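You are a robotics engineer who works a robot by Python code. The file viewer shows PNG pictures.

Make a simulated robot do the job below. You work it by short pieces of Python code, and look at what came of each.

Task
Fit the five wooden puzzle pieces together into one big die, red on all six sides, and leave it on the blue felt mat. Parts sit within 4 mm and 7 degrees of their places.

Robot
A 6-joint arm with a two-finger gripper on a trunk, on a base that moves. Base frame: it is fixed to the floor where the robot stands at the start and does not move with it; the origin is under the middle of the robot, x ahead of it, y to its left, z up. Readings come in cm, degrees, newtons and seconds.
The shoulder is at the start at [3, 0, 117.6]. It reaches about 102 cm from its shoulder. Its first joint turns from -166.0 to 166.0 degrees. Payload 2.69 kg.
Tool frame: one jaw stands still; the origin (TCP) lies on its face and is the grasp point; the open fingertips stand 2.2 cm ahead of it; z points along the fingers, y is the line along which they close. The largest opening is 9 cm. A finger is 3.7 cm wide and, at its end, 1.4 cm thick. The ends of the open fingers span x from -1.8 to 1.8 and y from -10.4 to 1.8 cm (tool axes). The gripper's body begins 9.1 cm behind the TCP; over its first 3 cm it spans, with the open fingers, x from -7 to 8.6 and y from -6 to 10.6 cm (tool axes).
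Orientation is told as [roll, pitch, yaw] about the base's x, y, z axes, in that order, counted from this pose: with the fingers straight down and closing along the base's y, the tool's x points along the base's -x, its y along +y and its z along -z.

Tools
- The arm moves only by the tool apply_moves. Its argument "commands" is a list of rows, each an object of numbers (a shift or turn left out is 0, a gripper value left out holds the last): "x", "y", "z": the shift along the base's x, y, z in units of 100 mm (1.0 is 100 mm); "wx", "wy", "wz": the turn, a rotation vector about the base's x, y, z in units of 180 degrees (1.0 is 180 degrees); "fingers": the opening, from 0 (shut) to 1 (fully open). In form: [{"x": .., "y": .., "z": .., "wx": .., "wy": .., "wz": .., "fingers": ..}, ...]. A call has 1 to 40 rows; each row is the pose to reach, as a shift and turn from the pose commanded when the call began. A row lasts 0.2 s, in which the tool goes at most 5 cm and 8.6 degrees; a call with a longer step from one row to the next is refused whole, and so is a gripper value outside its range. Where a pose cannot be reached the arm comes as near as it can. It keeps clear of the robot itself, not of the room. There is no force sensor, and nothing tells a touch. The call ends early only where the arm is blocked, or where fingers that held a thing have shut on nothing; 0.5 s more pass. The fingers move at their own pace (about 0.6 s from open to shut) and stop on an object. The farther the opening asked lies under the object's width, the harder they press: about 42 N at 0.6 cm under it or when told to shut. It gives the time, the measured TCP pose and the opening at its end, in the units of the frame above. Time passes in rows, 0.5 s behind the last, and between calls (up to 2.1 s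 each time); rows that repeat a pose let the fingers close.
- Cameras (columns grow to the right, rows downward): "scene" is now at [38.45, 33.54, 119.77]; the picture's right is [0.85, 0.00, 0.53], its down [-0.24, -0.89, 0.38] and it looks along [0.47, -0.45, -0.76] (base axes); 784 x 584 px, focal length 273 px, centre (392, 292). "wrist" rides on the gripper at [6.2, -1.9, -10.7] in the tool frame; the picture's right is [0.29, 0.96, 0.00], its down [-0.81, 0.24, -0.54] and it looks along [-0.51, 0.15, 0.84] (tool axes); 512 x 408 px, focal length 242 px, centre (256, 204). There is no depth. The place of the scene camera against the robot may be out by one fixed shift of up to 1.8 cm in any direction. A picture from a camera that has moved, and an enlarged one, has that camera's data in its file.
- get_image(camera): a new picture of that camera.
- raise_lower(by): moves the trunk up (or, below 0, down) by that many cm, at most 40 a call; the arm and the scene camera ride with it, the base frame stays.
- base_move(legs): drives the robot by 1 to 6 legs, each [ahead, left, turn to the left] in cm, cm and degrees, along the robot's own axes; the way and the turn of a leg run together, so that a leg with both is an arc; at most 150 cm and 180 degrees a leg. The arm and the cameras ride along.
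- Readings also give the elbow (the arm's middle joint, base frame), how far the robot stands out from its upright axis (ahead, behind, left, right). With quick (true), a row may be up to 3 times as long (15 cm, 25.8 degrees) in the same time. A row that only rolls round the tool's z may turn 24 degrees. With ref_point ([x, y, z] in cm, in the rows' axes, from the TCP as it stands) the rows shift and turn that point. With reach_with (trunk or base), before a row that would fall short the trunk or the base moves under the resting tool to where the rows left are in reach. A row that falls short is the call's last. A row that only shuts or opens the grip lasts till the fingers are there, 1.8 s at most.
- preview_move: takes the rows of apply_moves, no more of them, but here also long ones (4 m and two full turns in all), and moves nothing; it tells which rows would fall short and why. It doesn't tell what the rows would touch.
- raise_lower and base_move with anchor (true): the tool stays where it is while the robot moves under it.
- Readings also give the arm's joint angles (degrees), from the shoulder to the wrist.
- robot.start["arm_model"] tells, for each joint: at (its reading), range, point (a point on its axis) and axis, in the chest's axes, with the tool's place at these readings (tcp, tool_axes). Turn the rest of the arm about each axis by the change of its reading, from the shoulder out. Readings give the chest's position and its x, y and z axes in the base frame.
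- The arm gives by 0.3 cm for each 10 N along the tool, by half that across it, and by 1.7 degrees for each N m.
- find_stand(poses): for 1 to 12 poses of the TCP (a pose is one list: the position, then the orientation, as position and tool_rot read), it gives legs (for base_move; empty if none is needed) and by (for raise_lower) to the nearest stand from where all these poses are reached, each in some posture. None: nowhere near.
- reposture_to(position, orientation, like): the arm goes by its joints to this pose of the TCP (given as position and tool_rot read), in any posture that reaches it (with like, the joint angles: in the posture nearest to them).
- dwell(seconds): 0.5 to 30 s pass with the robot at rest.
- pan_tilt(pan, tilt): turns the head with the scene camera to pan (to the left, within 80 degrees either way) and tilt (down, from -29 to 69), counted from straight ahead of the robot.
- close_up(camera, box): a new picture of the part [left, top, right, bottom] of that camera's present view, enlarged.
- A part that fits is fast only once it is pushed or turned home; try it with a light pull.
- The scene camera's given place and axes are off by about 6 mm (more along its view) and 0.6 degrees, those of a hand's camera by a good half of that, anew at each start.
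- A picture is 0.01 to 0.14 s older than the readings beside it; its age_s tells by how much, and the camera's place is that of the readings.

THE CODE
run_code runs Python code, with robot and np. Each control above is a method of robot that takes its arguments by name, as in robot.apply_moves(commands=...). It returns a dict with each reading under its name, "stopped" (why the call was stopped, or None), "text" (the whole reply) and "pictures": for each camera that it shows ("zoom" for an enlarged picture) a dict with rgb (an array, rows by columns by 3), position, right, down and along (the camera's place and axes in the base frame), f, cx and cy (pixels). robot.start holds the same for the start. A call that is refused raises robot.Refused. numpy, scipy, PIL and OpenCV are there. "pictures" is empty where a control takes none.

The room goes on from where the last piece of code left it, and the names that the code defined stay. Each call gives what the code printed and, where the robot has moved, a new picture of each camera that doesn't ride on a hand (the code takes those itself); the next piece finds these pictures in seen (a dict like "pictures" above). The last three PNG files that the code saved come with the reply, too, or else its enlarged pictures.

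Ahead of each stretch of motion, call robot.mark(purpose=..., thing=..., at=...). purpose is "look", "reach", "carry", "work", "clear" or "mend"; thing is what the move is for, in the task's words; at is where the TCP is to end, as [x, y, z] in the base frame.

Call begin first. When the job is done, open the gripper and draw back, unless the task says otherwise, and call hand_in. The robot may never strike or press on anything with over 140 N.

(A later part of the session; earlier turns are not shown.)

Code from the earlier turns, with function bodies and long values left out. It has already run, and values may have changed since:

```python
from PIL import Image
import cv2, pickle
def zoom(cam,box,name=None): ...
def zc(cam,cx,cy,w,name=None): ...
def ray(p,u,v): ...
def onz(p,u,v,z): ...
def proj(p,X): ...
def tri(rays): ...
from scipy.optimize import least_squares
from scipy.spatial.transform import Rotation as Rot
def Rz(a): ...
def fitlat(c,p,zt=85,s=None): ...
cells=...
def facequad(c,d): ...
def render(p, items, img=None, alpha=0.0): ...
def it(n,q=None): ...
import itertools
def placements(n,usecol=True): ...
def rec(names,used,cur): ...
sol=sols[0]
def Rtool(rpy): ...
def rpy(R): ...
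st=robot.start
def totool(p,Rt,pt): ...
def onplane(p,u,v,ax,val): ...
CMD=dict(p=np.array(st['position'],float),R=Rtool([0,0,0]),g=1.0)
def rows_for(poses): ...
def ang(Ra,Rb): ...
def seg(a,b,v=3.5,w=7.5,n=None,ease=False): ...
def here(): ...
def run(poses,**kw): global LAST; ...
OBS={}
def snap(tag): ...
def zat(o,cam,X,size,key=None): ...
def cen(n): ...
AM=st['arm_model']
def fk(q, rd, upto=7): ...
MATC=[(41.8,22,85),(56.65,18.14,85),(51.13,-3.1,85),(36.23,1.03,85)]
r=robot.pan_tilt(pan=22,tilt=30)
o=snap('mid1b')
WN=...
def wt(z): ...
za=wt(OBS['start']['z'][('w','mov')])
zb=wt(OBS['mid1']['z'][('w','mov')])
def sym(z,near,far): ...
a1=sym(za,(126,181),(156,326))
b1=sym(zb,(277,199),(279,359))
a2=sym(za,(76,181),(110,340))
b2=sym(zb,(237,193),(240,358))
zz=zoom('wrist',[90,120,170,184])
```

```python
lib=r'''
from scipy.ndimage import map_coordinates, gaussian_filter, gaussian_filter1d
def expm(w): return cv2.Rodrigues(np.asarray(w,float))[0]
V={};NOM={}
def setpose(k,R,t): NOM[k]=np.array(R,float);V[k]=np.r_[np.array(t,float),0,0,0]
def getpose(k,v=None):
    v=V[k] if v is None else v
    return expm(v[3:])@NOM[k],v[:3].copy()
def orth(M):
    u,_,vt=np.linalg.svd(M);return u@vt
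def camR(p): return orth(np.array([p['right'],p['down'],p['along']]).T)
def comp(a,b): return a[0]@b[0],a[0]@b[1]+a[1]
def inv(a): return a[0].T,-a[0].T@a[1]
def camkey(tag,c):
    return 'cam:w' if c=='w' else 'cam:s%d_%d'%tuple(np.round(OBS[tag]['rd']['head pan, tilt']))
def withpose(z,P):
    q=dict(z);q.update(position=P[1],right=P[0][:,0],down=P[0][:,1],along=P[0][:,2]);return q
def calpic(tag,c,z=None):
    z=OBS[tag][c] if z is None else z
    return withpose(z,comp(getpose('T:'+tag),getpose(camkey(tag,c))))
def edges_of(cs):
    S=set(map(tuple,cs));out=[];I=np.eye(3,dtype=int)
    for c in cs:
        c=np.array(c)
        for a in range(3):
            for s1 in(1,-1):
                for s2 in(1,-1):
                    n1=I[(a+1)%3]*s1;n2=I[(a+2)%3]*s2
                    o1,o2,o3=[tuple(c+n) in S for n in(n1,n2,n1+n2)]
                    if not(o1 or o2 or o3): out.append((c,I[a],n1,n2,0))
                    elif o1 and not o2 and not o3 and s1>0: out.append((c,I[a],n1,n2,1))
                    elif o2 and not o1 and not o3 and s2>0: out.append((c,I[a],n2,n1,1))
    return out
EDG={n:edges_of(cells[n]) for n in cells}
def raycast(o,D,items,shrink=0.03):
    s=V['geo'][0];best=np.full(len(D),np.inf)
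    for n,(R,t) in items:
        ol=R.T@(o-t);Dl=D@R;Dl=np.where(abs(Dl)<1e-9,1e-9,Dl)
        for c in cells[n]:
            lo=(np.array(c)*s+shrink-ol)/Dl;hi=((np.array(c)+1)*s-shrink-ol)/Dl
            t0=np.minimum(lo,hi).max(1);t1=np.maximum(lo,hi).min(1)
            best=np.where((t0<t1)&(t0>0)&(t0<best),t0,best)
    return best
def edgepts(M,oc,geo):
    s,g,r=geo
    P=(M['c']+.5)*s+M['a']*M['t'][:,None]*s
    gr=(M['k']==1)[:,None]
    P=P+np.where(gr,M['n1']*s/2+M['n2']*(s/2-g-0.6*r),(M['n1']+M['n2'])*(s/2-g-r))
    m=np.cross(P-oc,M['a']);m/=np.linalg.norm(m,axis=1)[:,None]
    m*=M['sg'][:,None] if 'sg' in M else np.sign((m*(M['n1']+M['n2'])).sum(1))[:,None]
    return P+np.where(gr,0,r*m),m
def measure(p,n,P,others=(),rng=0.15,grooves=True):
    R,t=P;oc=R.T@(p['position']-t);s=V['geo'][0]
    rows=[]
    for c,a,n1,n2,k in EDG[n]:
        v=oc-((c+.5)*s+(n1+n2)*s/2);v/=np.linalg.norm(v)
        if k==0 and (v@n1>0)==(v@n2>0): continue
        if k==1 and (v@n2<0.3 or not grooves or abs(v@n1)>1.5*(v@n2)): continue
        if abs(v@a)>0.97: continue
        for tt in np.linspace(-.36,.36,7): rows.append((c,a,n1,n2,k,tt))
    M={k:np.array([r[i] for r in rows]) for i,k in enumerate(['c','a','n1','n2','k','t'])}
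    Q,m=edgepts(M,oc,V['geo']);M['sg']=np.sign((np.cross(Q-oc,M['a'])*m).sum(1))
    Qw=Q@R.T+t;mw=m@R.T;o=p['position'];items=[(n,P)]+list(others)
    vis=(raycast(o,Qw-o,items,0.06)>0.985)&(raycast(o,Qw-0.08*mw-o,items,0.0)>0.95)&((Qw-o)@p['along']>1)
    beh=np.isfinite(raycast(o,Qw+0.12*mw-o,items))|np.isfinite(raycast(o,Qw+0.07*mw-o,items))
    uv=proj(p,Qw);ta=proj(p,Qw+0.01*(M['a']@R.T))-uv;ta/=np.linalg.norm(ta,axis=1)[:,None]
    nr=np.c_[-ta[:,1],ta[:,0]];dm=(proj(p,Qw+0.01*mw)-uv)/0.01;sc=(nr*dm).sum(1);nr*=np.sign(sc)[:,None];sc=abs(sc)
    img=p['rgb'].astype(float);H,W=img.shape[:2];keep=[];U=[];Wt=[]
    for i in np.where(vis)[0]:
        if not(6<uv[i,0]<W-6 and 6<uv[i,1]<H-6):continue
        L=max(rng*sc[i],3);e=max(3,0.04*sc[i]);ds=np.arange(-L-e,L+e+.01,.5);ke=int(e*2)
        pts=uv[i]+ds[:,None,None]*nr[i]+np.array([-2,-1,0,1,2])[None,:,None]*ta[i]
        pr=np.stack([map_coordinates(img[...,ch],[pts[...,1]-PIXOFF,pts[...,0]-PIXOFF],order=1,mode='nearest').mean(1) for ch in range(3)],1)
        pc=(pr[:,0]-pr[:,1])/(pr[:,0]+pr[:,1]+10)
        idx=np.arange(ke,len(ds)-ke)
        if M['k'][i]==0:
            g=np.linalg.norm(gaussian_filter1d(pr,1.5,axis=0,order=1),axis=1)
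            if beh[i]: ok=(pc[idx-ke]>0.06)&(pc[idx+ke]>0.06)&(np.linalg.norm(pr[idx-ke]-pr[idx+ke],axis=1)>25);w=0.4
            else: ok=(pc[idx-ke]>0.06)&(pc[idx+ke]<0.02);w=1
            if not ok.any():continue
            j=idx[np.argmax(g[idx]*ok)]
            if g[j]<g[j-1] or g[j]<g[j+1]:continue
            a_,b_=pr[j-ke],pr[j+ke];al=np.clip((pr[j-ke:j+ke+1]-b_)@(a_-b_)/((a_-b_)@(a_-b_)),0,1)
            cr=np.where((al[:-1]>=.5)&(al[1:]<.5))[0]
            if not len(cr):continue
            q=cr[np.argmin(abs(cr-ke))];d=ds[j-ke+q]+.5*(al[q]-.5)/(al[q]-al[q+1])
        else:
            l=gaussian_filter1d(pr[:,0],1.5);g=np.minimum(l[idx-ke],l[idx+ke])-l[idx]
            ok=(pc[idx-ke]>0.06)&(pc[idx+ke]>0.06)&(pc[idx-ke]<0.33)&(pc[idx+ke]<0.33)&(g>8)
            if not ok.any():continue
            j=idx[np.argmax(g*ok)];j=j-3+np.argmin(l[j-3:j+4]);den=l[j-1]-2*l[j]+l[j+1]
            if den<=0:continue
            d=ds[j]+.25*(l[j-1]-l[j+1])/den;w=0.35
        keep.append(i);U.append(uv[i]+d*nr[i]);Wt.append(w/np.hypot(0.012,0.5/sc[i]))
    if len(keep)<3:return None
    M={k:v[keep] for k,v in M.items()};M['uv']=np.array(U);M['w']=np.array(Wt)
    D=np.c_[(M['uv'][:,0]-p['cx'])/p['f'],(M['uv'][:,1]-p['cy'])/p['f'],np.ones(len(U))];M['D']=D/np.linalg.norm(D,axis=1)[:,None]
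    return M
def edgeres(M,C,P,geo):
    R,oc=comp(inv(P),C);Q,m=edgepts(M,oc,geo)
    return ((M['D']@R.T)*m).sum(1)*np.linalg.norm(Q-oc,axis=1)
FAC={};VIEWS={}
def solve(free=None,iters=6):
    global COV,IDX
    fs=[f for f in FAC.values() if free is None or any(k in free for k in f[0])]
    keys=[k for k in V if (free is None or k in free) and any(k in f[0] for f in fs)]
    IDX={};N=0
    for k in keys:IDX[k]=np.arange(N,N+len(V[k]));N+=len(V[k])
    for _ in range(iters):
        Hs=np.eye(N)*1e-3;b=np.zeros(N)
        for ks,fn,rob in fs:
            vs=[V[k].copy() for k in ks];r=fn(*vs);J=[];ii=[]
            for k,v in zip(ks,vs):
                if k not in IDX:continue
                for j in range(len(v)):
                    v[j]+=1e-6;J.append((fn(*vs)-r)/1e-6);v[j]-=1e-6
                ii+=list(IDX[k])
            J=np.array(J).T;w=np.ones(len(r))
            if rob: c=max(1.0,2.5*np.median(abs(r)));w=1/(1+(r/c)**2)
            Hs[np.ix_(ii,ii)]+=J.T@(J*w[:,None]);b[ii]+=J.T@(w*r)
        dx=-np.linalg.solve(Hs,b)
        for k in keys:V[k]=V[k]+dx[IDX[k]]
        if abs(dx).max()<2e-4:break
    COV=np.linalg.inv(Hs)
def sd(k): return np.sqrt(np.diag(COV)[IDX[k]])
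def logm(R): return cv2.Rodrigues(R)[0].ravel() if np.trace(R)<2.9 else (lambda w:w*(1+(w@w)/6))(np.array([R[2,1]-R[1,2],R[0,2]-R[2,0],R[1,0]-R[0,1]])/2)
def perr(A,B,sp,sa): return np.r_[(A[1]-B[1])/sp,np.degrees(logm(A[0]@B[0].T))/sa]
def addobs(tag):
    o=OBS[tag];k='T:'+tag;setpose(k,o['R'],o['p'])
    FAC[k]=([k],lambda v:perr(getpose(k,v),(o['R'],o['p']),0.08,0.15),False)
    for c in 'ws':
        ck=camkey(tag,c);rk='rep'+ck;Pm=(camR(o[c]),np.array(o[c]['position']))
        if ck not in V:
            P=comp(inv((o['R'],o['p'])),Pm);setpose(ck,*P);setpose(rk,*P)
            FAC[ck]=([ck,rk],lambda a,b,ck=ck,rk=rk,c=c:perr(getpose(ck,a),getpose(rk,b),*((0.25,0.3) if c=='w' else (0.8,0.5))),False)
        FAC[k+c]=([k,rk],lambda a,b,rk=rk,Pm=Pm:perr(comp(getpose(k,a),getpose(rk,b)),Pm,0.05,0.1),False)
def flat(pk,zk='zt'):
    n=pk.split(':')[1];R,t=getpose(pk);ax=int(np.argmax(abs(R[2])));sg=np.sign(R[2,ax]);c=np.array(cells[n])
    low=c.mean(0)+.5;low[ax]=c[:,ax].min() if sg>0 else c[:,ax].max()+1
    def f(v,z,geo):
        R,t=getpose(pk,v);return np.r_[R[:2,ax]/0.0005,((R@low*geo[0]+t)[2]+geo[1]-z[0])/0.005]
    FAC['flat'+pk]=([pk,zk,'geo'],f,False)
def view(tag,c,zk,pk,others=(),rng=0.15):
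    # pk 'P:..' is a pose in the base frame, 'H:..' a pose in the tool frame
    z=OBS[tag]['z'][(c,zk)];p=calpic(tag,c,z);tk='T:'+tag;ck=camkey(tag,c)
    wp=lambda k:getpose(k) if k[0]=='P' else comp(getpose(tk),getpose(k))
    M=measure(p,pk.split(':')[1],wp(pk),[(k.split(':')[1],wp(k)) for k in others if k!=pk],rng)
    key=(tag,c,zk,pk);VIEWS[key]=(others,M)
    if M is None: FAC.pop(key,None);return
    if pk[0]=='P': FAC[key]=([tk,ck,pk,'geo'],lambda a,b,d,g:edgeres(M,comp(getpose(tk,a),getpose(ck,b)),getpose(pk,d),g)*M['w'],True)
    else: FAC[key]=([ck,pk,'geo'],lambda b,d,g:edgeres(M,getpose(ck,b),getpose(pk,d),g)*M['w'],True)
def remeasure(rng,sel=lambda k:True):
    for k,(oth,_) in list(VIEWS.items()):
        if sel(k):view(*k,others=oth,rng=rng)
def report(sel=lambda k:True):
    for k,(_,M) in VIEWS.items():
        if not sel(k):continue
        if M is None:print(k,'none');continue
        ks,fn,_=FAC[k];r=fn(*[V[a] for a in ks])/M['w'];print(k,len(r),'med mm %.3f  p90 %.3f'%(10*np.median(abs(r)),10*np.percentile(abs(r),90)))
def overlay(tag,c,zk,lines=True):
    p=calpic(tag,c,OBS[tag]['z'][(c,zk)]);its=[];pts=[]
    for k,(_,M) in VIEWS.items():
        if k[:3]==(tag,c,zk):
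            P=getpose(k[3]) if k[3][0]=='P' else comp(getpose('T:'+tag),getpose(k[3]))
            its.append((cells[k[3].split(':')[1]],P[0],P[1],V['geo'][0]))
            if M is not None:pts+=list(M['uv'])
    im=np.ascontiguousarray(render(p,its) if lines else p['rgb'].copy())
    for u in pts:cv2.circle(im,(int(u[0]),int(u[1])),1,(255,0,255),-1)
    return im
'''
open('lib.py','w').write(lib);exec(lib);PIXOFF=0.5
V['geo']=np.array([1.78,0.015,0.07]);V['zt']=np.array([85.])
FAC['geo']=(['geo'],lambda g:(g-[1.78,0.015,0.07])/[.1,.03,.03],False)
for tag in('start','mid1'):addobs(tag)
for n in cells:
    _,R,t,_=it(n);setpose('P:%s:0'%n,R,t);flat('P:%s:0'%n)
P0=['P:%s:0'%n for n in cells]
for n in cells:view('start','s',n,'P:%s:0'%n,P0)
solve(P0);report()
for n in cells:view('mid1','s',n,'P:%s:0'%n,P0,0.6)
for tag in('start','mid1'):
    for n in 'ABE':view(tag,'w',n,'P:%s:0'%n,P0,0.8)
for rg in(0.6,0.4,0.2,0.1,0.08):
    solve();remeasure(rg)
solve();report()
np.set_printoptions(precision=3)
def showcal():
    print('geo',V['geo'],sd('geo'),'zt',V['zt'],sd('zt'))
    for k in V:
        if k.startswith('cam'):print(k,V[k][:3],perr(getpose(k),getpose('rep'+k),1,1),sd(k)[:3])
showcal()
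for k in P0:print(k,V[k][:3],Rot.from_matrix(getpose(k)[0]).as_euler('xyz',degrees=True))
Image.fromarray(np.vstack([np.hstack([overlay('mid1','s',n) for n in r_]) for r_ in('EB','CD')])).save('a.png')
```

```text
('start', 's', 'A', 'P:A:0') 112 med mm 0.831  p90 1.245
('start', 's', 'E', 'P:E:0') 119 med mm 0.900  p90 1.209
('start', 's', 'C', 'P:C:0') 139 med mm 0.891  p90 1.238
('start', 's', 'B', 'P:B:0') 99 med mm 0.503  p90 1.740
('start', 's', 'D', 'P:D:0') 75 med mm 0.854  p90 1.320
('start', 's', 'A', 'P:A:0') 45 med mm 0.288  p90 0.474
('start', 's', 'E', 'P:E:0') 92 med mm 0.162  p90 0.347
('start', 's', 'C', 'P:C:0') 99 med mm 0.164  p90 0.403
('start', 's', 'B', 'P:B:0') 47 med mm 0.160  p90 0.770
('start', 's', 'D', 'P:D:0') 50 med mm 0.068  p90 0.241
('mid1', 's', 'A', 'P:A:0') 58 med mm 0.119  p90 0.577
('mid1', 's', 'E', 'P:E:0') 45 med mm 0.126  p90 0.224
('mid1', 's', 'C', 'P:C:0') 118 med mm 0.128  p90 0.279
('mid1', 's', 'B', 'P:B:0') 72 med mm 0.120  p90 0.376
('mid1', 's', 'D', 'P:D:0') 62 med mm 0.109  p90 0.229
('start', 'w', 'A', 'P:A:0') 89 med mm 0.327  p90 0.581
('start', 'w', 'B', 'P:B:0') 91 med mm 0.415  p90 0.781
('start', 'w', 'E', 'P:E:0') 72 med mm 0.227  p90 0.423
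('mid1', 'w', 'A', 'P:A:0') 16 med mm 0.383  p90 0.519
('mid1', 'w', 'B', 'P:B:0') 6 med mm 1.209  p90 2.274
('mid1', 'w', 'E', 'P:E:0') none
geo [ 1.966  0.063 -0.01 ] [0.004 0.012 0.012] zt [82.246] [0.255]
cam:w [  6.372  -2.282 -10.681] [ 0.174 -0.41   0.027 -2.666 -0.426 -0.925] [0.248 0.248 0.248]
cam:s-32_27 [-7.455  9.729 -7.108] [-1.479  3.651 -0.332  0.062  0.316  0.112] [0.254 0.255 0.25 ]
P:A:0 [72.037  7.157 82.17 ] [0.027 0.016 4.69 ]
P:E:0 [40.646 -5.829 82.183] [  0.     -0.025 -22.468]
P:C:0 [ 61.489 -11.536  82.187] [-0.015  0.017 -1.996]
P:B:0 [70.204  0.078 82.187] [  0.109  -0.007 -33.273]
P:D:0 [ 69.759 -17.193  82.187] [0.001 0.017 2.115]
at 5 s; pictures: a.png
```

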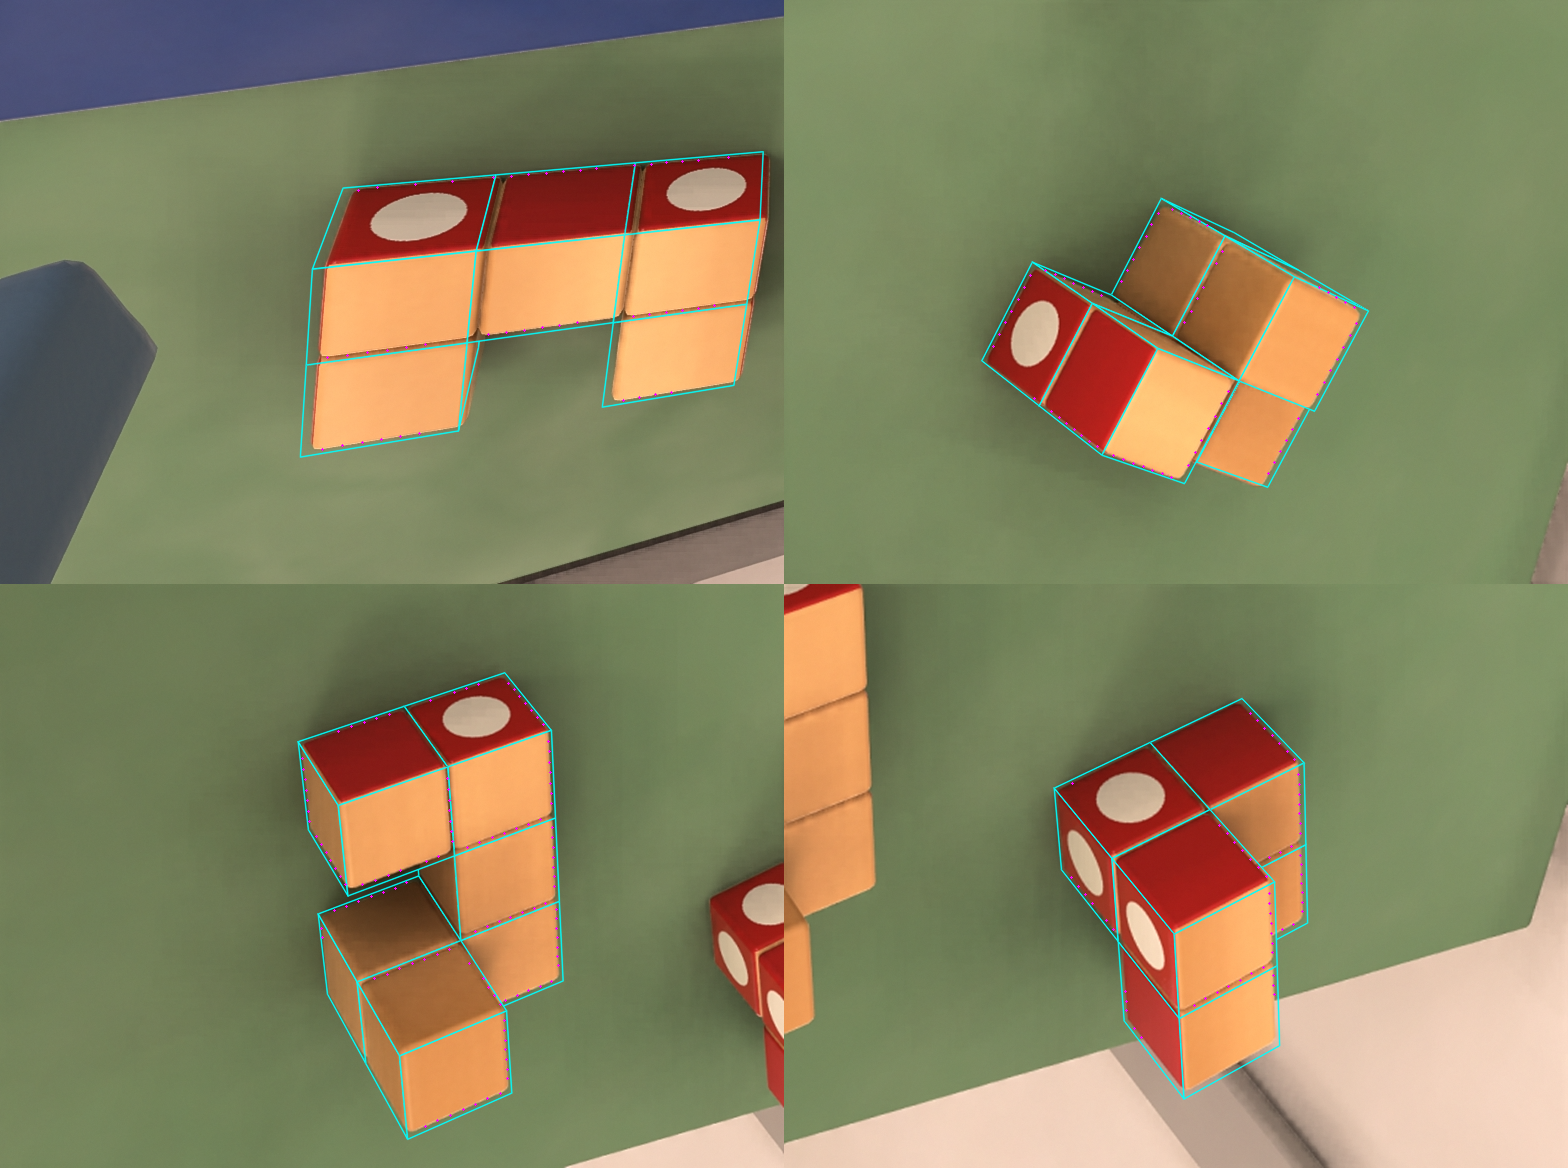

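```python
lib2=r'''
def maskof(p,items):
    H,W=p['rgb'].shape[:2];m=np.zeros((H,W),np.uint8);s=V['geo'][0]
    cor=np.array(list(itertools.product((0.02,.98),repeat=3)))
    for n,(R,t) in items:
        for c in cells[n]:
            uv=proj(p,(cor+c)*s@R.T+t);cv2.fillConvexPoly(m,cv2.convexHull(np.round(np.clip(uv,-5000,5000)).astype(np.int32)),1)
    return m
def piecemask(p):
    im=p['rgb'].astype(float);return ((im[...,0]-im[...,1])/(im[...,0]+im[...,1]+10)>0.085)
def fit6(p,n,P,M,prior=(1.0,5.)):
    C=(camR(p),p['position']);R0_,t0=P;cm=(np.mean(cells[n],0)+.5)*V['geo'][0]
    def mk(x):
        R=expm(x[3:])@R0_;return R,t0+R0_@cm-R@cm+x[:3]
    r=least_squares(lambda x:np.r_[edgeres(M,C,mk(x),V['geo'])*M['w'],x[:3]/prior[0],np.degrees(x[3:])/prior[1]],np.zeros(6),loss='soft_l1',f_scale=1.0)
    return mk(r.x),r
def register(p,n,P,others=(),shift=1.2,rngs=(0.25,0.15,0.1,0.07)):
    others=list(others)
    if shift:
        m=maskof(p,[(n,P)]+others).astype(np.float32);im=piecemask(p).astype(np.float32)
        c=P[0]@((np.mean(cells[n],0)+.5)*V['geo'][0])+P[1];dist=(c-p['position'])@p['along'];k=int(shift*p['f']/dist)
        cc=cv2.matchTemplate(np.pad(im,k),m,cv2.TM_CCORR);j,i=np.unravel_index(np.argmax(cc),cc.shape)
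        d=((i-k)*p['right']+(j-k)*p['down'])*dist/p['f'];P=(P[0],P[1]+d);others=[(a,(b[0],b[1]+d)) for a,b in others]
    M=None
    for rg in rngs:
        M=measure(p,n,P,others,rg)
        if M is None:return P,None
        P,_=fit6(p,n,P,M)
    return P,M
def rview(tag,c,zk,pk,others=(),**kw):
    z=OBS[tag]['z'][(c,zk)];p=calpic(tag,c,z);tk='T:'+tag;ck=camkey(tag,c);n=pk.split(':')[1]
    wp=lambda k:getpose(k) if k[0]=='P' else comp(getpose(tk),getpose(k))
    P,M=register(p,n,wp(pk),[(k.split(':')[1],wp(k)) for k in others if k!=pk],**kw)
    key=(tag,c,zk,pk);VIEWS[key]=(others,M)
    if M is None: FAC.pop(key,None);print(key,'none');return
    r=edgeres(M,(camR(p),p['position']),P,V['geo']);print(key,len(r),'own fit med mm %.3f'%(10*np.median(abs(r))),perr(P,wp(pk),1,1))
    if pk[0]=='P': FAC[key]=([tk,ck,pk,'geo'],lambda a,b,d,g:edgeres(M,comp(getpose(tk,a),getpose(ck,b)),getpose(pk,d),g)*M['w'],True)
    else: FAC[key]=([ck,pk,'geo'],lambda b,d,g:edgeres(M,getpose(ck,b),getpose(pk,d),g)*M['w'],True)
    return P
'''
open('lib2.py','w').write(lib2);exec(lib2)
V.clear();NOM.clear();FAC.clear();VIEWS.clear()
V['geo']=np.array([1.78,0.015,0.07]);V['zt']=np.array([85.])
FAC['geo']=(['geo'],lambda g:(g-[1.78,0.015,0.07])/[.1,.03,.03],False)
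for tag in('start','mid1'):addobs(tag)
for n in cells:
    _,R,t,_=it(n);setpose('P:%s:0'%n,R,t);flat('P:%s:0'%n)
for tag in('start','mid1'):
    for n in cells:rview(tag,'s',n,'P:%s:0'%n,P0)
    for n in 'ABE':rview(tag,'w',n,'P:%s:0'%n,P0)
solve(iters=20);report();showcal()
for tag in('start','mid1'):print(perr(getpose('T:'+tag),(OBS[tag]['R'],OBS[tag]['p']),1,1))
```

```text
('start', 's', 'A', 'P:A:0') 92 own fit med mm 0.138 [-1.533  1.166  1.6    0.046  0.811 -0.508]
('start', 's', 'E', 'P:E:0') 102 own fit med mm 0.065 [-0.232  1.803  1.674 -1.173  1.714 -1.14 ]
('start', 's', 'C', 'P:C:0') 110 own fit med mm 0.056 [-1.124  2.243  1.791  0.83   0.16   0.874]
('start', 's', 'B', 'P:B:0') 83 own fit med mm 0.083 [-1.8    1.965  1.9    0.136  0.053 -0.786]
('start', 's', 'D', 'P:D:0') 54 own fit med mm 0.059 [-1.806  2.872  2.02  -0.57  -0.083 -0.631]
('start', 'w', 'A', 'P:A:0') 93 own fit med mm 0.091 [-2.558  1.244  3.03   0.053  1.151 -0.206]
('start', 'w', 'B', 'P:B:0') 104 own fit med mm 0.125 [-2.642  1.822  3.165 -0.325  0.425 -0.469]
('start', 'w', 'E', 'P:E:0') 59 own fit med mm 0.075 [-1.103  1.856  3.271 -0.863  3.394 -1.01 ]
('mid1', 's', 'A', 'P:A:0') 81 own fit med mm 0.137 [ 0.407 -1.379  0.287  1.611 -1.9    0.546]
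('mid1', 's', 'E', 'P:E:0') 30 own fit med mm 0.021 [ 1.105 -0.192  0.495  1.681 -0.787 -0.02 ]
('mid1', 's', 'C', 'P:C:0') 114 own fit med mm 0.063 [ 0.841 -0.409  0.335  1.945  0.557  0.719]
('mid1', 's', 'B', 'P:B:0') 68 own fit med mm 0.078 [ 0.098 -0.626  0.666  1.137  0.307 -0.794]
('mid1', 's', 'D', 'P:D:0') 66 own fit med mm 0.065 [ 0.286 -0.041  0.44  -1.304  0.144 -1.025]
('mid1', 'w', 'A', 'P:A:0') 24 own fit med mm 0.041 [-1.151 -0.911  2.139 -7.468  2.971 -6.787]
('mid1', 'w', 'B', 'P:B:0') 100 own fit med mm 0.129 [-0.716 -0.945  1.719  0.384  0.448  0.205]
('mid1', 'w', 'E', 'P:E:0') 96 own fit med mm 0.193 [ 0.782 -0.76   1.842  2.45   3.109 -1.09 ]
('start', 's', 'A', 'P:A:0') 92 med mm 0.055  p90 0.140
('start', 's', 'E', 'P:E:0') 102 med mm 0.031  p90 0.087
('start', 's', 'C', 'P:C:0') 110 med mm 0.038  p90 0.104
('start', 's', 'B', 'P:B:0') 83 med mm 0.099  p90 0.225
('start', 's', 'D', 'P:D:0') 54 med mm 0.036  p90 0.082
('start', 'w', 'A', 'P:A:0') 93 med mm 0.035  p90 0.090
('start', 'w', 'B', 'P:B:0') 104 med mm 0.231  p90 0.338
('start', 'w', 'E', 'P:E:0') 59 med mm 0.063  p90 0.126
('mid1', 's', 'A', 'P:A:0') 81 med mm 0.046  p90 0.137
('mid1', 's', 'E', 'P:E:0') 30 med mm 0.082  p90 0.120
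('mid1', 's', 'C', 'P:C:0') 114 med mm 0.039  p90 0.147
('mid1', 's', 'B', 'P:B:0') 68 med mm 0.086  p90 0.427
('mid1', 's', 'D', 'P:D:0') 66 med mm 0.035  p90 0.074
('mid1', 'w', 'A', 'P:A:0') 24 med mm 0.102  p90 0.301
('mid1', 'w', 'B', 'P:B:0') 100 med mm 0.069  p90 0.179
('mid1', 'w', 'E', 'P:E:0') 96 med mm 0.049  p90 0.195
geo [ 2.003  0.084 -0.037] [0.004 0.011 0.011] zt [82.225] [0.251]
cam:w [  6.272  -1.97  -10.636] [ 0.076 -0.104  0.071 -0.247 -0.118  0.199] [0.248 0.248 0.248]
cam:s-32_27 [-6.798  7.155 -7.5  ] [-0.824  1.081 -0.723 -0.052 -0.004 -0.057] [0.251 0.251 0.249]
[-0.02   0.006  0.012  0.152  0.043 -0.022]
[ 0.02  -0.007 -0.012 -0.153 -0.04   0.021]
at 5 s; pictures: none, as the robot has not moved
```

```python
for rg in(0.1,0.07):
    remeasure(rg);solve()
report();showcal()
for k,(_,M) in VIEWS.items():
    if k[2] in 'B':
        ks,fn,_=FAC[k];r=fn(*[V[a] for a in ks])/M['w'];d={}
        for i in range(len(r)):d.setdefault((tuple(M['c'][i].tolist()),tuple((M['n1'][i]+M['n2'][i]).tolist()),int(M['k'][i])),[]).append(r[i]*10)
        print(k);print({a:round(float(np.mean(b)),2) for a,b in d.items()})
Image.fromarray(np.vstack([np.hstack([overlay('mid1','s',n) for n in r_]) for r_ in('EB','CD')])).save('a.png')
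```

```text
('start', 's', 'A', 'P:A:0') 112 med mm 0.065  p90 0.108
('start', 's', 'E', 'P:E:0') 119 med mm 0.031  p90 0.088
('start', 's', 'C', 'P:C:0') 138 med mm 0.033  p90 0.089
('start', 's', 'B', 'P:B:0') 101 med mm 0.092  p90 0.192
('start', 's', 'D', 'P:D:0') 75 med mm 0.032  p90 0.086
('start', 'w', 'A', 'P:A:0') 112 med mm 0.049  p90 0.123
('start', 'w', 'B', 'P:B:0') 106 med mm 0.132  p90 0.273
('start', 'w', 'E', 'P:E:0') 76 med mm 0.035  p90 0.113
('mid1', 's', 'A', 'P:A:0') 112 med mm 0.067  p90 0.127
('mid1', 's', 'E', 'P:E:0') 91 med mm 0.060  p90 0.203
('mid1', 's', 'C', 'P:C:0') 141 med mm 0.052  p90 0.117
('mid1', 's', 'B', 'P:B:0') 83 med mm 0.090  p90 0.319
('mid1', 's', 'D', 'P:D:0') 87 med mm 0.021  p90 0.060
('mid1', 'w', 'A', 'P:A:0') 108 med mm 0.135  p90 0.373
('mid1', 'w', 'B', 'P:B:0') 124 med mm 0.057  p90 0.199
('mid1', 'w', 'E', 'P:E:0') 120 med mm 0.077  p90 0.216
geo [ 1.996  0.078 -0.034] [0.004 0.011 0.011] zt [82.217] [0.25]
cam:w [  6.273  -1.972 -10.636] [ 0.077 -0.106  0.071 -0.28  -0.092  0.172] [0.248 0.248 0.248]
cam:s-32_27 [-6.769  7.149 -7.511] [-0.795  1.075 -0.734 -0.102  0.015 -0.1  ] [0.251 0.251 0.248]
('start', 's', 'B', 'P:B:0')
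{((0, 0, 0), (0, 1, -1), 0): 0.09, ((0, 0, 0), (-1, 0, -1), 0): 0.02, ((0, 0, 0), (-1, -1, 0), 0): 0.08, ((0, 0, 1), (0, -1, 1), 0): 0.07, ((0, 0, 1), (1, 0, 1), 0): -0.06, ((0, 0, 1), (-1, -1, 0), 0): 0.09, ((1, 1, 0), (0, 1, -1), 0): 0.12, ((1, 1, 0), (-1, 0, 1), 1): 0.35, ((1, 1, 0), (-1, 0, -1), 0): -0.1, ((1, 1, 0), (1, 1, 0), 0): 0.17, ((1, 1, 1), (0, -1, 1), 0): 0.1, ((1, 1, 1), (1, 0, 1), 0): -0.04, ((1, 1, 1), (1, 1, 0), 0): 0.19, ((1, 0, 0), (1, 0, 1), 1): 0.08, ((2, 0, 0), (0, -1, 1), 0): 0.14, ((2, 0, 0), (1, 0, 1), 0): -0.03}
('start', 'w', 'B', 'P:B:0')
{((0, 0, 0), (0, -1, -1), 0): 0.14, ((0, 0, 0), (-1, 0, -1), 0): 0.04, ((0, 0, 0), (-1, 1, 0), 0): 0.15, ((0, 0, 1), (0, 1, 1), 0): 0.19, ((0, 0, 1), (1, 0, 1), 0): -0.09, ((0, 0, 1), (1, -1, 0), 0): -0.17, ((0, 0, 1), (-1, 1, 0), 0): 0.18, ((1, 1, 0), (-1, 0, 1), 1): 0.29, ((1, 1, 0), (-1, 0, -1), 0): -0.11, ((1, 1, 0), (-1, 1, 0), 0): 0.19, ((1, 1, 1), (0, 1, 1), 0): 0.13, ((1, 1, 1), (1, 0, 1), 0): -0.1, ((1, 1, 1), (1, -1, 0), 0): -0.12, ((1, 1, 1), (-1, 1, 0), 0): 0.21, ((1, 0, 0), (0, -1, -1), 0): -0.16, ((2, 0, 0), (0, 1, 1), 0): 0.02, ((2, 0, 0), (1, 0, 1), 0): -0.07}
('mid1', 's', 'B', 'P:B:0')
{((0, 0, 0), (0, 1, -1), 0): 0.3, ((0, 0, 0), (-1, 0, -1), 0): -0.07, ((0, 0, 0), (-1, -1, 0), 0): 0.05, ((0, 0, 1), (0, -1, 1), 0): 0.12, ((0, 0, 1), (1, 0, 1), 0): -0.1, ((0, 0, 1), (-1, -1, 0), 0): 0.05, ((1, 1, 0), (0, 1, -1), 0): 0.29, ((1, 1, 0), (-1, 0, 1), 1): -0.38, ((1, 1, 0), (-1, 0, -1), 0): 0.03, ((1, 1, 1), (0, -1, 1), 0): 0.2, ((1, 1, 1), (1, 0, 1), 0): -0.08, ((2, 0, 0), (0, -1, 1), 0): 0.18, ((2, 0, 0), (1, 0, 1), 0): -0.04}
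('mid1', 'w', 'B', 'P:B:0')
{((0, 0, 0), (0, -1, -1), 0): 0.02, ((0, 0, 0), (-1, 0, -1), 0): -0.09, ((0, 0, 0), (-1, 1, 0), 0): -0.06, ((0, 0, 1), (0, 1, 1), 0): 0.02, ((0, 0, 1), (1, 0, 1), 0): -0.05, ((0, 0, 1), (1, -1, 0), 0): -0.1, ((0, 0, 1), (-1, 1, 0), 0): -0.05, ((1, 1, 0), (-1, 0, 1), 1): 0.51, ((1, 1, 0), (-1, 0, -1), 0): -0.03, ((1, 1, 0), (-1, 1, 0), 0): 0.02, ((1, 1, 1), (0, 1, 1), 0): 0.04, ((1, 1, 1), (1, 0, 1), 0): 0.03, ((1, 1, 1), (1, -1, 0), 0): 0.06, ((1, 1, 1), (-1, 1, 0), 0): 0.04, ((1, 0, 0), (0, -1, -1), 0): 0.18, ((1, 0, 0), (1, 0, 1), 1): 0.08, ((2, 0, 0), (0, 1, 1), 0): -0.01, ((2, 0, 0), (0, -1, -1), 0): 0.03, ((2, 0, 0), (1, 0, 1), 0): 0.06, ((2, 0, 0), (1, -1, 0), 0): 0.06}
at 5 s; pictures: a.png
```

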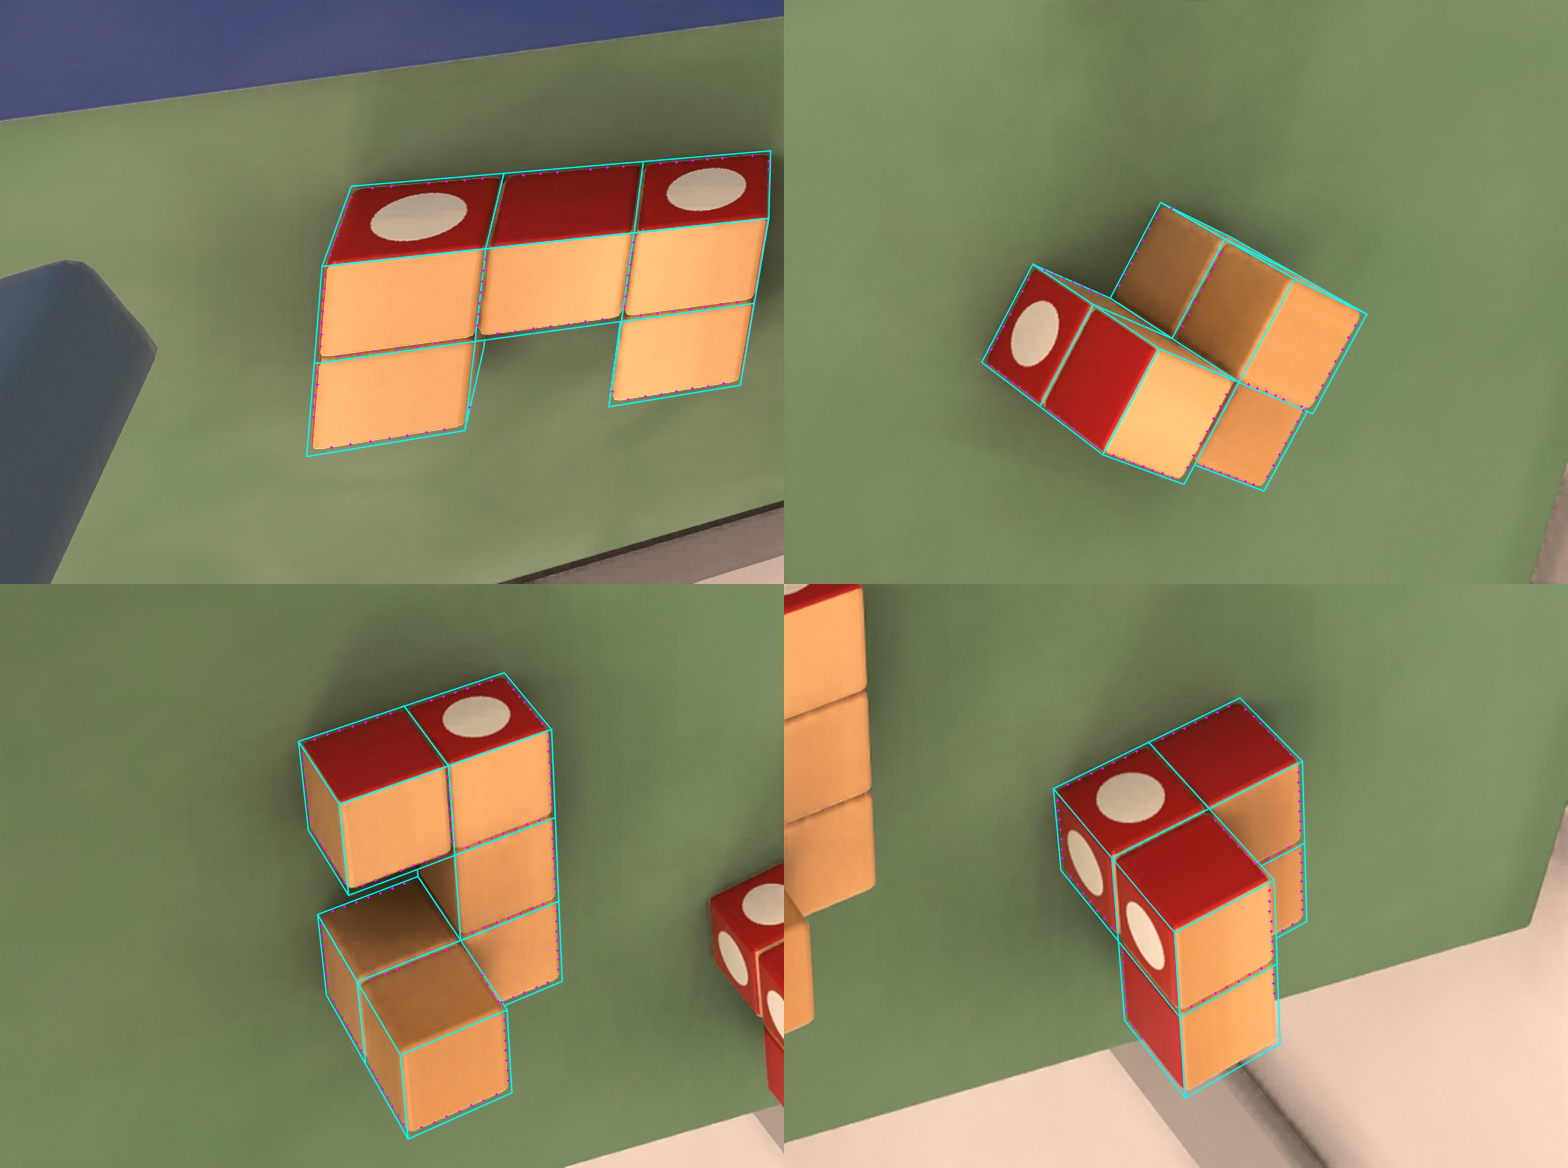

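```python
lib=open('lib.py').read()
lib=lib.replace('''    s,g,r=geo
''','''    s=geo[0];r=geo[2];G=geo[[1,3,5,6]];g1=G[M['f1']][:,None];g2=G[M['f2']][:,None]
''').replace("M['n2']*(s/2-g-0.6*r),(M['n1']+M['n2'])*(s/2-g-r))","M['n2']*(s/2-g2-geo[4]),M['n1']*(s/2-g1-r)+M['n2']*(s/2-g2-r))")
lib=lib.replace("rows.append((c,a,n1,n2,k,tt))","rows.append((c,a,n1,n2,k,tt,ftype(n,c,n1),ftype(n,c,n2)))").replace("'k','t'])","'k','t','f1','f2'])")
lib=lib.replace("+geo[1]-z[0])","+geo[gi]-z[0])").replace("    def f(v,z,geo):","    dn=-int(sg)*np.eye(3,dtype=int)[ax];gi=[1,3,5,6][ftype(n,c[np.argmax(c@dn)],dn)]\n    def f(v,z,geo):")
lib+='''
def ftype(n,c,d):
    R,t,_=sol[n];q=R@(c+d)+t
    if q.min()<0 or q.max()>2:return 1
    return {0:0,1:2,-1:3}[int((R@d)[2])]
'''
open('lib.py','w').write(lib)
sv=(V,NOM,FAC,VIEWS);exec(lib);V,NOM,FAC,VIEWS=sv
G0=np.array([2.0,0.04,0.06,0.03,0.04,0.04,0.04]);V['geo']=G0.copy()
FAC['geo']=(['geo'],lambda g:(g-G0)/[.1,.03,.03,.03,.03,.03,.03],False)
for k in P0:flat(k)
V['geo'][0]=1.996
for rg in(0.1,0.07):
    remeasure(rg);solve()
report();showcal()
```

```text
('start', 's', 'A', 'P:A:0') 112 med mm 0.056  p90 0.150
('start', 's', 'E', 'P:E:0') 120 med mm 0.047  p90 0.119
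('start', 's', 'C', 'P:C:0') 137 med mm 0.043  p90 0.131
('start', 's', 'B', 'P:B:0') 101 med mm 0.062  p90 0.150
('start', 's', 'D', 'P:D:0') 75 med mm 0.044  p90 0.108
('start', 'w', 'A', 'P:A:0') 112 med mm 0.057  p90 0.145
('start', 'w', 'B', 'P:B:0') 105 med mm 0.128  p90 0.284
('start', 'w', 'E', 'P:E:0') 75 med mm 0.028  p90 0.101
('mid1', 's', 'A', 'P:A:0') 111 med mm 0.061  p90 0.117
('mid1', 's', 'E', 'P:E:0') 118 med mm 0.065  p90 0.426
('mid1', 's', 'C', 'P:C:0') 143 med mm 0.033  p90 0.116
('mid1', 's', 'B', 'P:B:0') 92 med mm 0.115  p90 0.322
('mid1', 's', 'D', 'P:D:0') 87 med mm 0.041  p90 0.119
('mid1', 'w', 'A', 'P:A:0') 112 med mm 0.139  p90 0.324
('mid1', 'w', 'B', 'P:B:0') 125 med mm 0.068  p90 0.166
('mid1', 'w', 'E', 'P:E:0') 120 med mm 0.069  p90 0.232
geo [1.996 0.016 0.021 0.02  0.038 0.032 0.041] [0.004 0.012 0.012 0.012 0.013 0.012 0.013] zt [82.157] [0.251]
cam:w [  6.271  -1.972 -10.636] [ 0.075 -0.107  0.07  -0.276 -0.082  0.143] [0.248 0.248 0.248]
cam:s-32_27 [-6.763  7.152 -7.504] [-0.789  1.078 -0.727 -0.103  0.017 -0.129] [0.251 0.251 0.248]
at 5 s; pictures: none, as the robot has not moved
```

```python
def peredge(sel):
    for k,(_,M) in VIEWS.items():
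        if sel(k) and M is not None:
            ks,fn,_=FAC[k];r=fn(*[V[a] for a in ks])/M['w'];d={}
            for i in range(len(r)):d.setdefault((''.join(map(str,M['c'][i])),''.join('0+-'[x] for x in M['n1'][i]+M['n2'][i]),int(M['k'][i])),[]).append(r[i]*10)
            print(k);print('  '.join('%s/%s%s:%.2f'%(a[0],a[1],'g'*a[2],np.mean(b)) for a,b in d.items()))
solve(iters=20);showcal()
peredge(lambda k:k[2] in 'EA' and k[0]=='mid1')
im=OBS['mid1']['z'][('s','E')]['rgb']
Image.fromarray(cv2.resize(im[140:470,290:784],None,fx=3,fy=3,interpolation=cv2.INTER_CUBIC)).save('a.png')
for k,z in OBS['mid1']['z'].items():print(k,z['f'],z['cx'],z['cy'],z['position'],z['along'])
```

```text
geo [1.996 0.016 0.021 0.02  0.038 0.032 0.041] [0.004 0.012 0.012 0.012 0.013 0.012 0.013] zt [82.157] [0.251]
cam:w [  6.271  -1.972 -10.636] [ 0.075 -0.107  0.071 -0.276 -0.082  0.143] [0.248 0.248 0.248]
cam:s-32_27 [-6.763  7.152 -7.504] [-0.789  1.078 -0.728 -0.103  0.017 -0.129] [0.251 0.251 0.248]
('mid1', 's', 'A', 'P:A:0')
000/0++g:-0.10  000/0-+:0.07  000/+0+:0.00  000/-0-:-0.06  000/--0:-0.12  010/0+-:0.07  010/+0+g:-0.00  010/-0-:-0.04  110/0+-:0.06  110/0-+:0.14  210/0+-:0.06  210/++0:-0.04  211/0-+:-0.01  211/+0+:-0.09  211/++0:-0.03  211/--0:-0.05
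('mid1', 's', 'E', 'P:E:0')
000/0++g:-0.02  000/0-+:-0.04  000/-0+:0.06  000/+-0:0.35  010/0+-:-0.06  010/+0+g:0.02  010/-0+:0.08  010/-+0:-0.03  110/0+-:-0.02  110/0-+:-0.06  110/+0+g:0.19  210/0+-:-0.07  210/+0+:0.47  210/++0:0.27  200/0++g:-0.05  200/0-+:-0.01  200/+0+:0.44  200/--0:0.13
('mid1', 'w', 'A', 'P:A:0')
000/0++g:0.01  000/0-+:0.29  000/+0+:-0.00  000/-0-:-0.03  000/--0:-0.02  010/0++:0.13  010/+0+g:0.07  010/-0-:-0.01  010/-+0:0.16  110/0++:0.20  110/0-+:0.34  211/0++:0.25  211/0-+:-0.01  211/+0+:-0.17  211/-+0:0.25  211/--0:0.33
('mid1', 'w', 'E', 'P:E:0')
000/0++g:-0.02  000/0-+:0.02  000/+0+:0.12  000/-0-:0.27  010/0+-:0.11  010/+0+g:-0.02  010/-0-:0.27  110/0+-:0.09  110/0-+:0.07  110/+0+g:-0.04  210/0+-:0.13  210/+0+:0.05  210/++0:-0.19  200/0++g:-0.04  200/0-+:0.04  200/+0+:0.04  200/-0-:0.09  200/--0:-0.08
('s', 'hand') 821.8 1180.0 -295.0 [ 53.13  13.31 110.28] [ 0.469 -0.457 -0.756]
('s', 'A') 1836.8 240.3 862.5 [ 53.13  13.31 110.28] [ 0.469 -0.457 -0.756]
('s', 'B') 2067.9 281.4 349.2 [ 53.13  13.31 110.28] [ 0.469 -0.457 -0.756]
('s', 'C') 2015.4 792.1 -267.9 [ 53.13  13.31 110.28] [ 0.469 -0.457 -0.756]
('s', 'D') 2429.5 372.9 -495.6 [ 53.13  13.31 110.28] [ 0.469 -0.457 -0.756]
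('s', 'E') 1420.3 1804.2 -350.0 [ 53.13  13.31 110.28] [ 0.469 -0.457 -0.756]
('w', 'A') 1762.1 511.3 -252.2 [ 40.84   5.63 114.13] [ 0.517  0.145 -0.843]
('w', 'B') 1683.0 877.7 -128.6 [ 40.84   5.63 114.13] [ 0.517  0.145 -0.843]
('w', 'E') 1046.5 746.3 883.7 [ 40.84   5.63 114.13] [ 0.517  0.145 -0.843]
('w', 'mov') 704.1 652.3 273.9 [ 40.84   5.63 114.13] [ 0.517  0.145 -0.843]
('w', 'm0') 1865.8 -800.0 960.0 [ 40.84   5.63 114.13] [ 0.517  0.145 -0.843]
('w', 'm1') 2347.2 -272.0 200.6 [ 40.84   5.63 114.13] [ 0.517  0.145 -0.843]
('w', 'm2') 1948.0 1015.9 837.8 [ 40.84   5.63 114.13] [ 0.517  0.145 -0.843]
('w', 'movtip') 1540.2 1059.2 535.5 [ 40.86   5.62 114.13] [ 0.517  0.145 -0.843]
at 5 s; pictures: a.png
```

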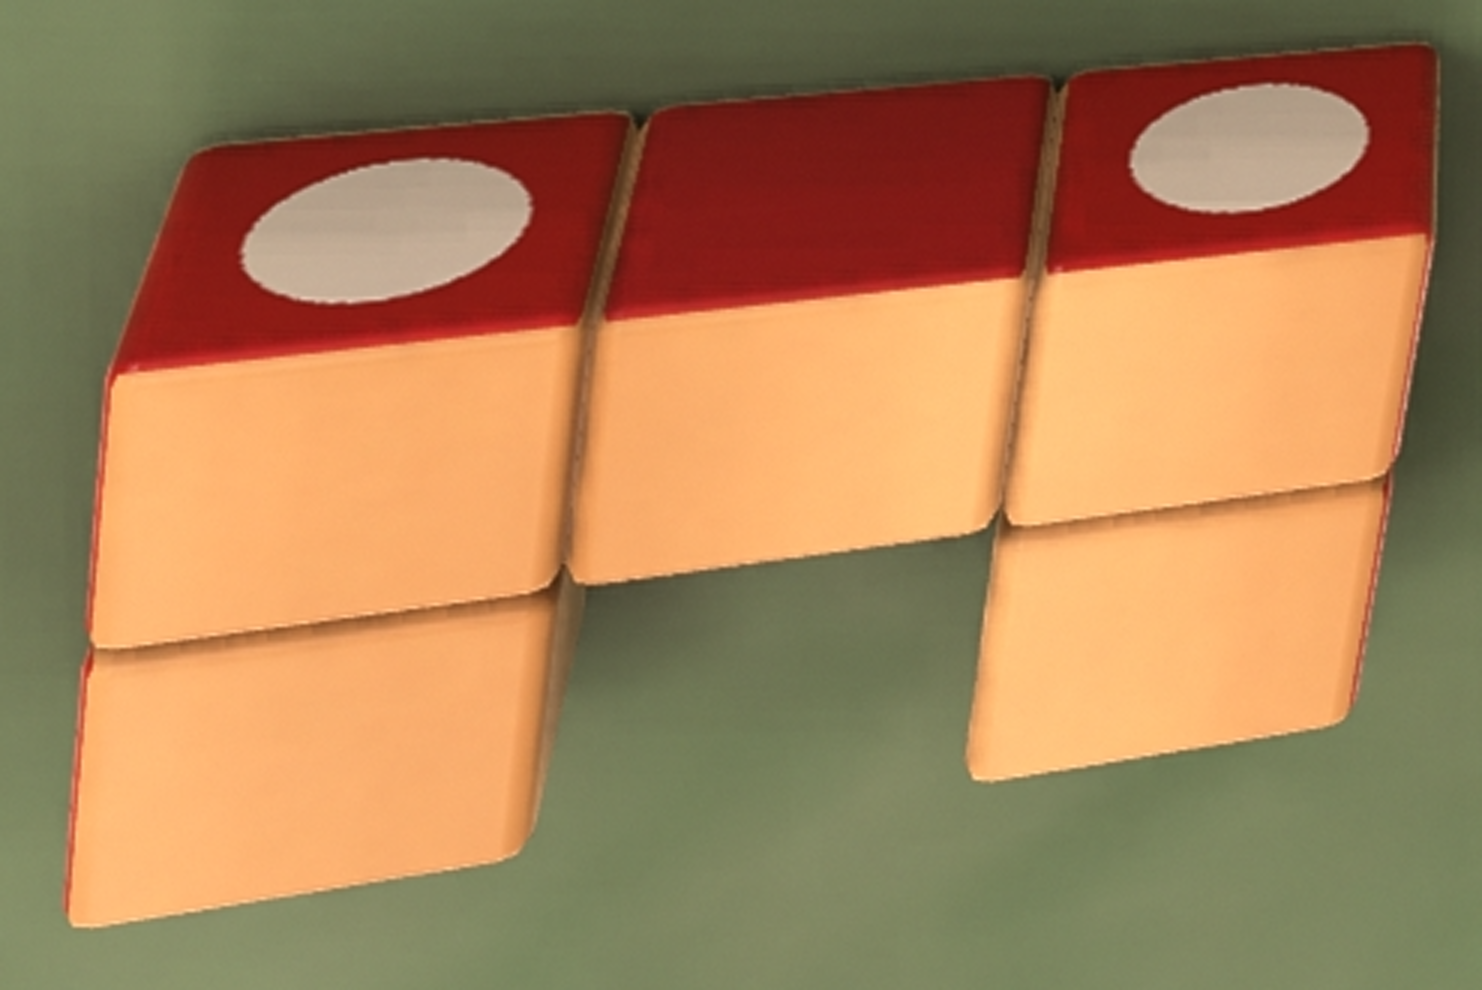

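```python
def edgeres(M,C,P,geo):
    R,oc=comp(inv(P),C);Q,m=edgepts(M,oc,geo);d=Q-oc
    return ((M['D']@R.T)*m).sum(1)*np.linalg.norm(d,axis=1)-(d*m).sum(1)
G0=np.array([2.0,0.02,0.12,0.02,0.06,0.02,0.02]);V['geo']=G0.copy();V['geo'][0]=1.996
solve()
for rg in(0.1,0.07):
    remeasure(rg);solve()
addobs('mid1b')
FAC['same1']=(['T:mid1','T:mid1b'],lambda a,b:perr(getpose('T:mid1',a),getpose('T:mid1b',b),0.02,0.03),False)
V['cam:s22_30'][:3]+=[-.79,1.08,-.73]
for n in 'E':rview('mid1b','s',n,'P:%s:0'%n,P0,shift=2.5)
solve()
for n in 'DC':rview('mid1b','s',n,'P:%s:0'%n,P0,shift=0)
solve()
for rg in(0.15,0.07):
    remeasure(rg,lambda k:k[0]=='mid1b');solve()
report();showcal()
for k in P0:print(k,V[k][:3],Rot.from_matrix(getpose(k)[0]).as_euler('xyz',degrees=True))
Image.fromarray(np.hstack([overlay('mid1b','s',n) for n in 'CD'])).save('a.png')
```

```text
('mid1b', 's', 'E', 'P:E:0') 126 own fit med mm 0.028 [-0.733 -0.117  0.139 -0.124  0.052  0.056]
('mid1b', 's', 'D', 'P:D:0') 73 own fit med mm 0.025 [-0.004  0.023  0.068  0.109 -0.077  0.059]
('mid1b', 's', 'C', 'P:C:0') 58 own fit med mm 0.020 [-0.044  0.058  0.102 -0.064 -0.209 -0.07 ]
('start', 's', 'A', 'P:A:0') 112 med mm 0.021  p90 0.056
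('start', 's', 'E', 'P:E:0') 120 med mm 0.040  p90 0.086
('start', 's', 'C', 'P:C:0') 139 med mm 0.033  p90 0.121
('start', 's', 'B', 'P:B:0') 101 med mm 0.027  p90 0.082
('start', 's', 'D', 'P:D:0') 75 med mm 0.047  p90 0.107
('start', 'w', 'A', 'P:A:0') 112 med mm 0.021  p90 0.073
('start', 'w', 'B', 'P:B:0') 109 med mm 0.055  p90 0.346
('start', 'w', 'E', 'P:E:0') 74 med mm 0.031  p90 0.072
('mid1', 's', 'A', 'P:A:0') 112 med mm 0.026  p90 0.060
('mid1', 's', 'E', 'P:E:0') 120 med mm 0.032  p90 0.104
('mid1', 's', 'C', 'P:C:0') 141 med mm 0.022  p90 0.120
('mid1', 's', 'B', 'P:B:0') 91 med mm 0.026  p90 0.107
('mid1', 's', 'D', 'P:D:0') 87 med mm 0.041  p90 0.126
('mid1', 'w', 'A', 'P:A:0') 112 med mm 0.053  p90 0.254
('mid1', 'w', 'B', 'P:B:0') 124 med mm 0.047  p90 0.137
('mid1', 'w', 'E', 'P:E:0') 120 med mm 0.032  p90 0.073
('mid1b', 's', 'E', 'P:E:0') 126 med mm 0.024  p90 0.066
('mid1b', 's', 'D', 'P:D:0') 73 med mm 0.022  p90 0.093
('mid1b', 's', 'C', 'P:C:0') 58 med mm 0.019  p90 0.050
geo [1.998 0.009 0.142 0.008 0.063 0.001 0.004] [0.004 0.001 0.006 0.002 0.005 0.003 0.004] zt [82.] [0.238]
cam:w [  6.392  -2.056 -10.556] [ 0.203 -0.198  0.122 -0.38  -0.089  0.149] [0.235 0.235 0.235]
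cam:s-32_27 [-6.653  7.087 -7.442] [-0.679  1.009 -0.681 -0.198  0.03  -0.106] [0.238 0.238 0.235]
cam:s22_30 [ 2.749  6.444 -6.597] [-1.43   1.047 -0.563 -0.113  0.035  0.028] [0.238 0.239 0.237]
P:A:0 [71.759  4.506 81.996] [-0.006  0.003  4.42 ]
P:E:0 [40.067 -8.69  81.992] [ -0.003   0.01  -22.697]
P:C:0 [ 61.115 -14.486  81.992] [-0.003 -0.001 -2.13 ]
P:B:0 [70.023 -2.745 81.991] [  0.018   0.002 -34.037]
P:D:0 [ 69.57  -20.234  81.993] [ 0.    -0.     2.394]
at 5 s; pictures: a.png
```

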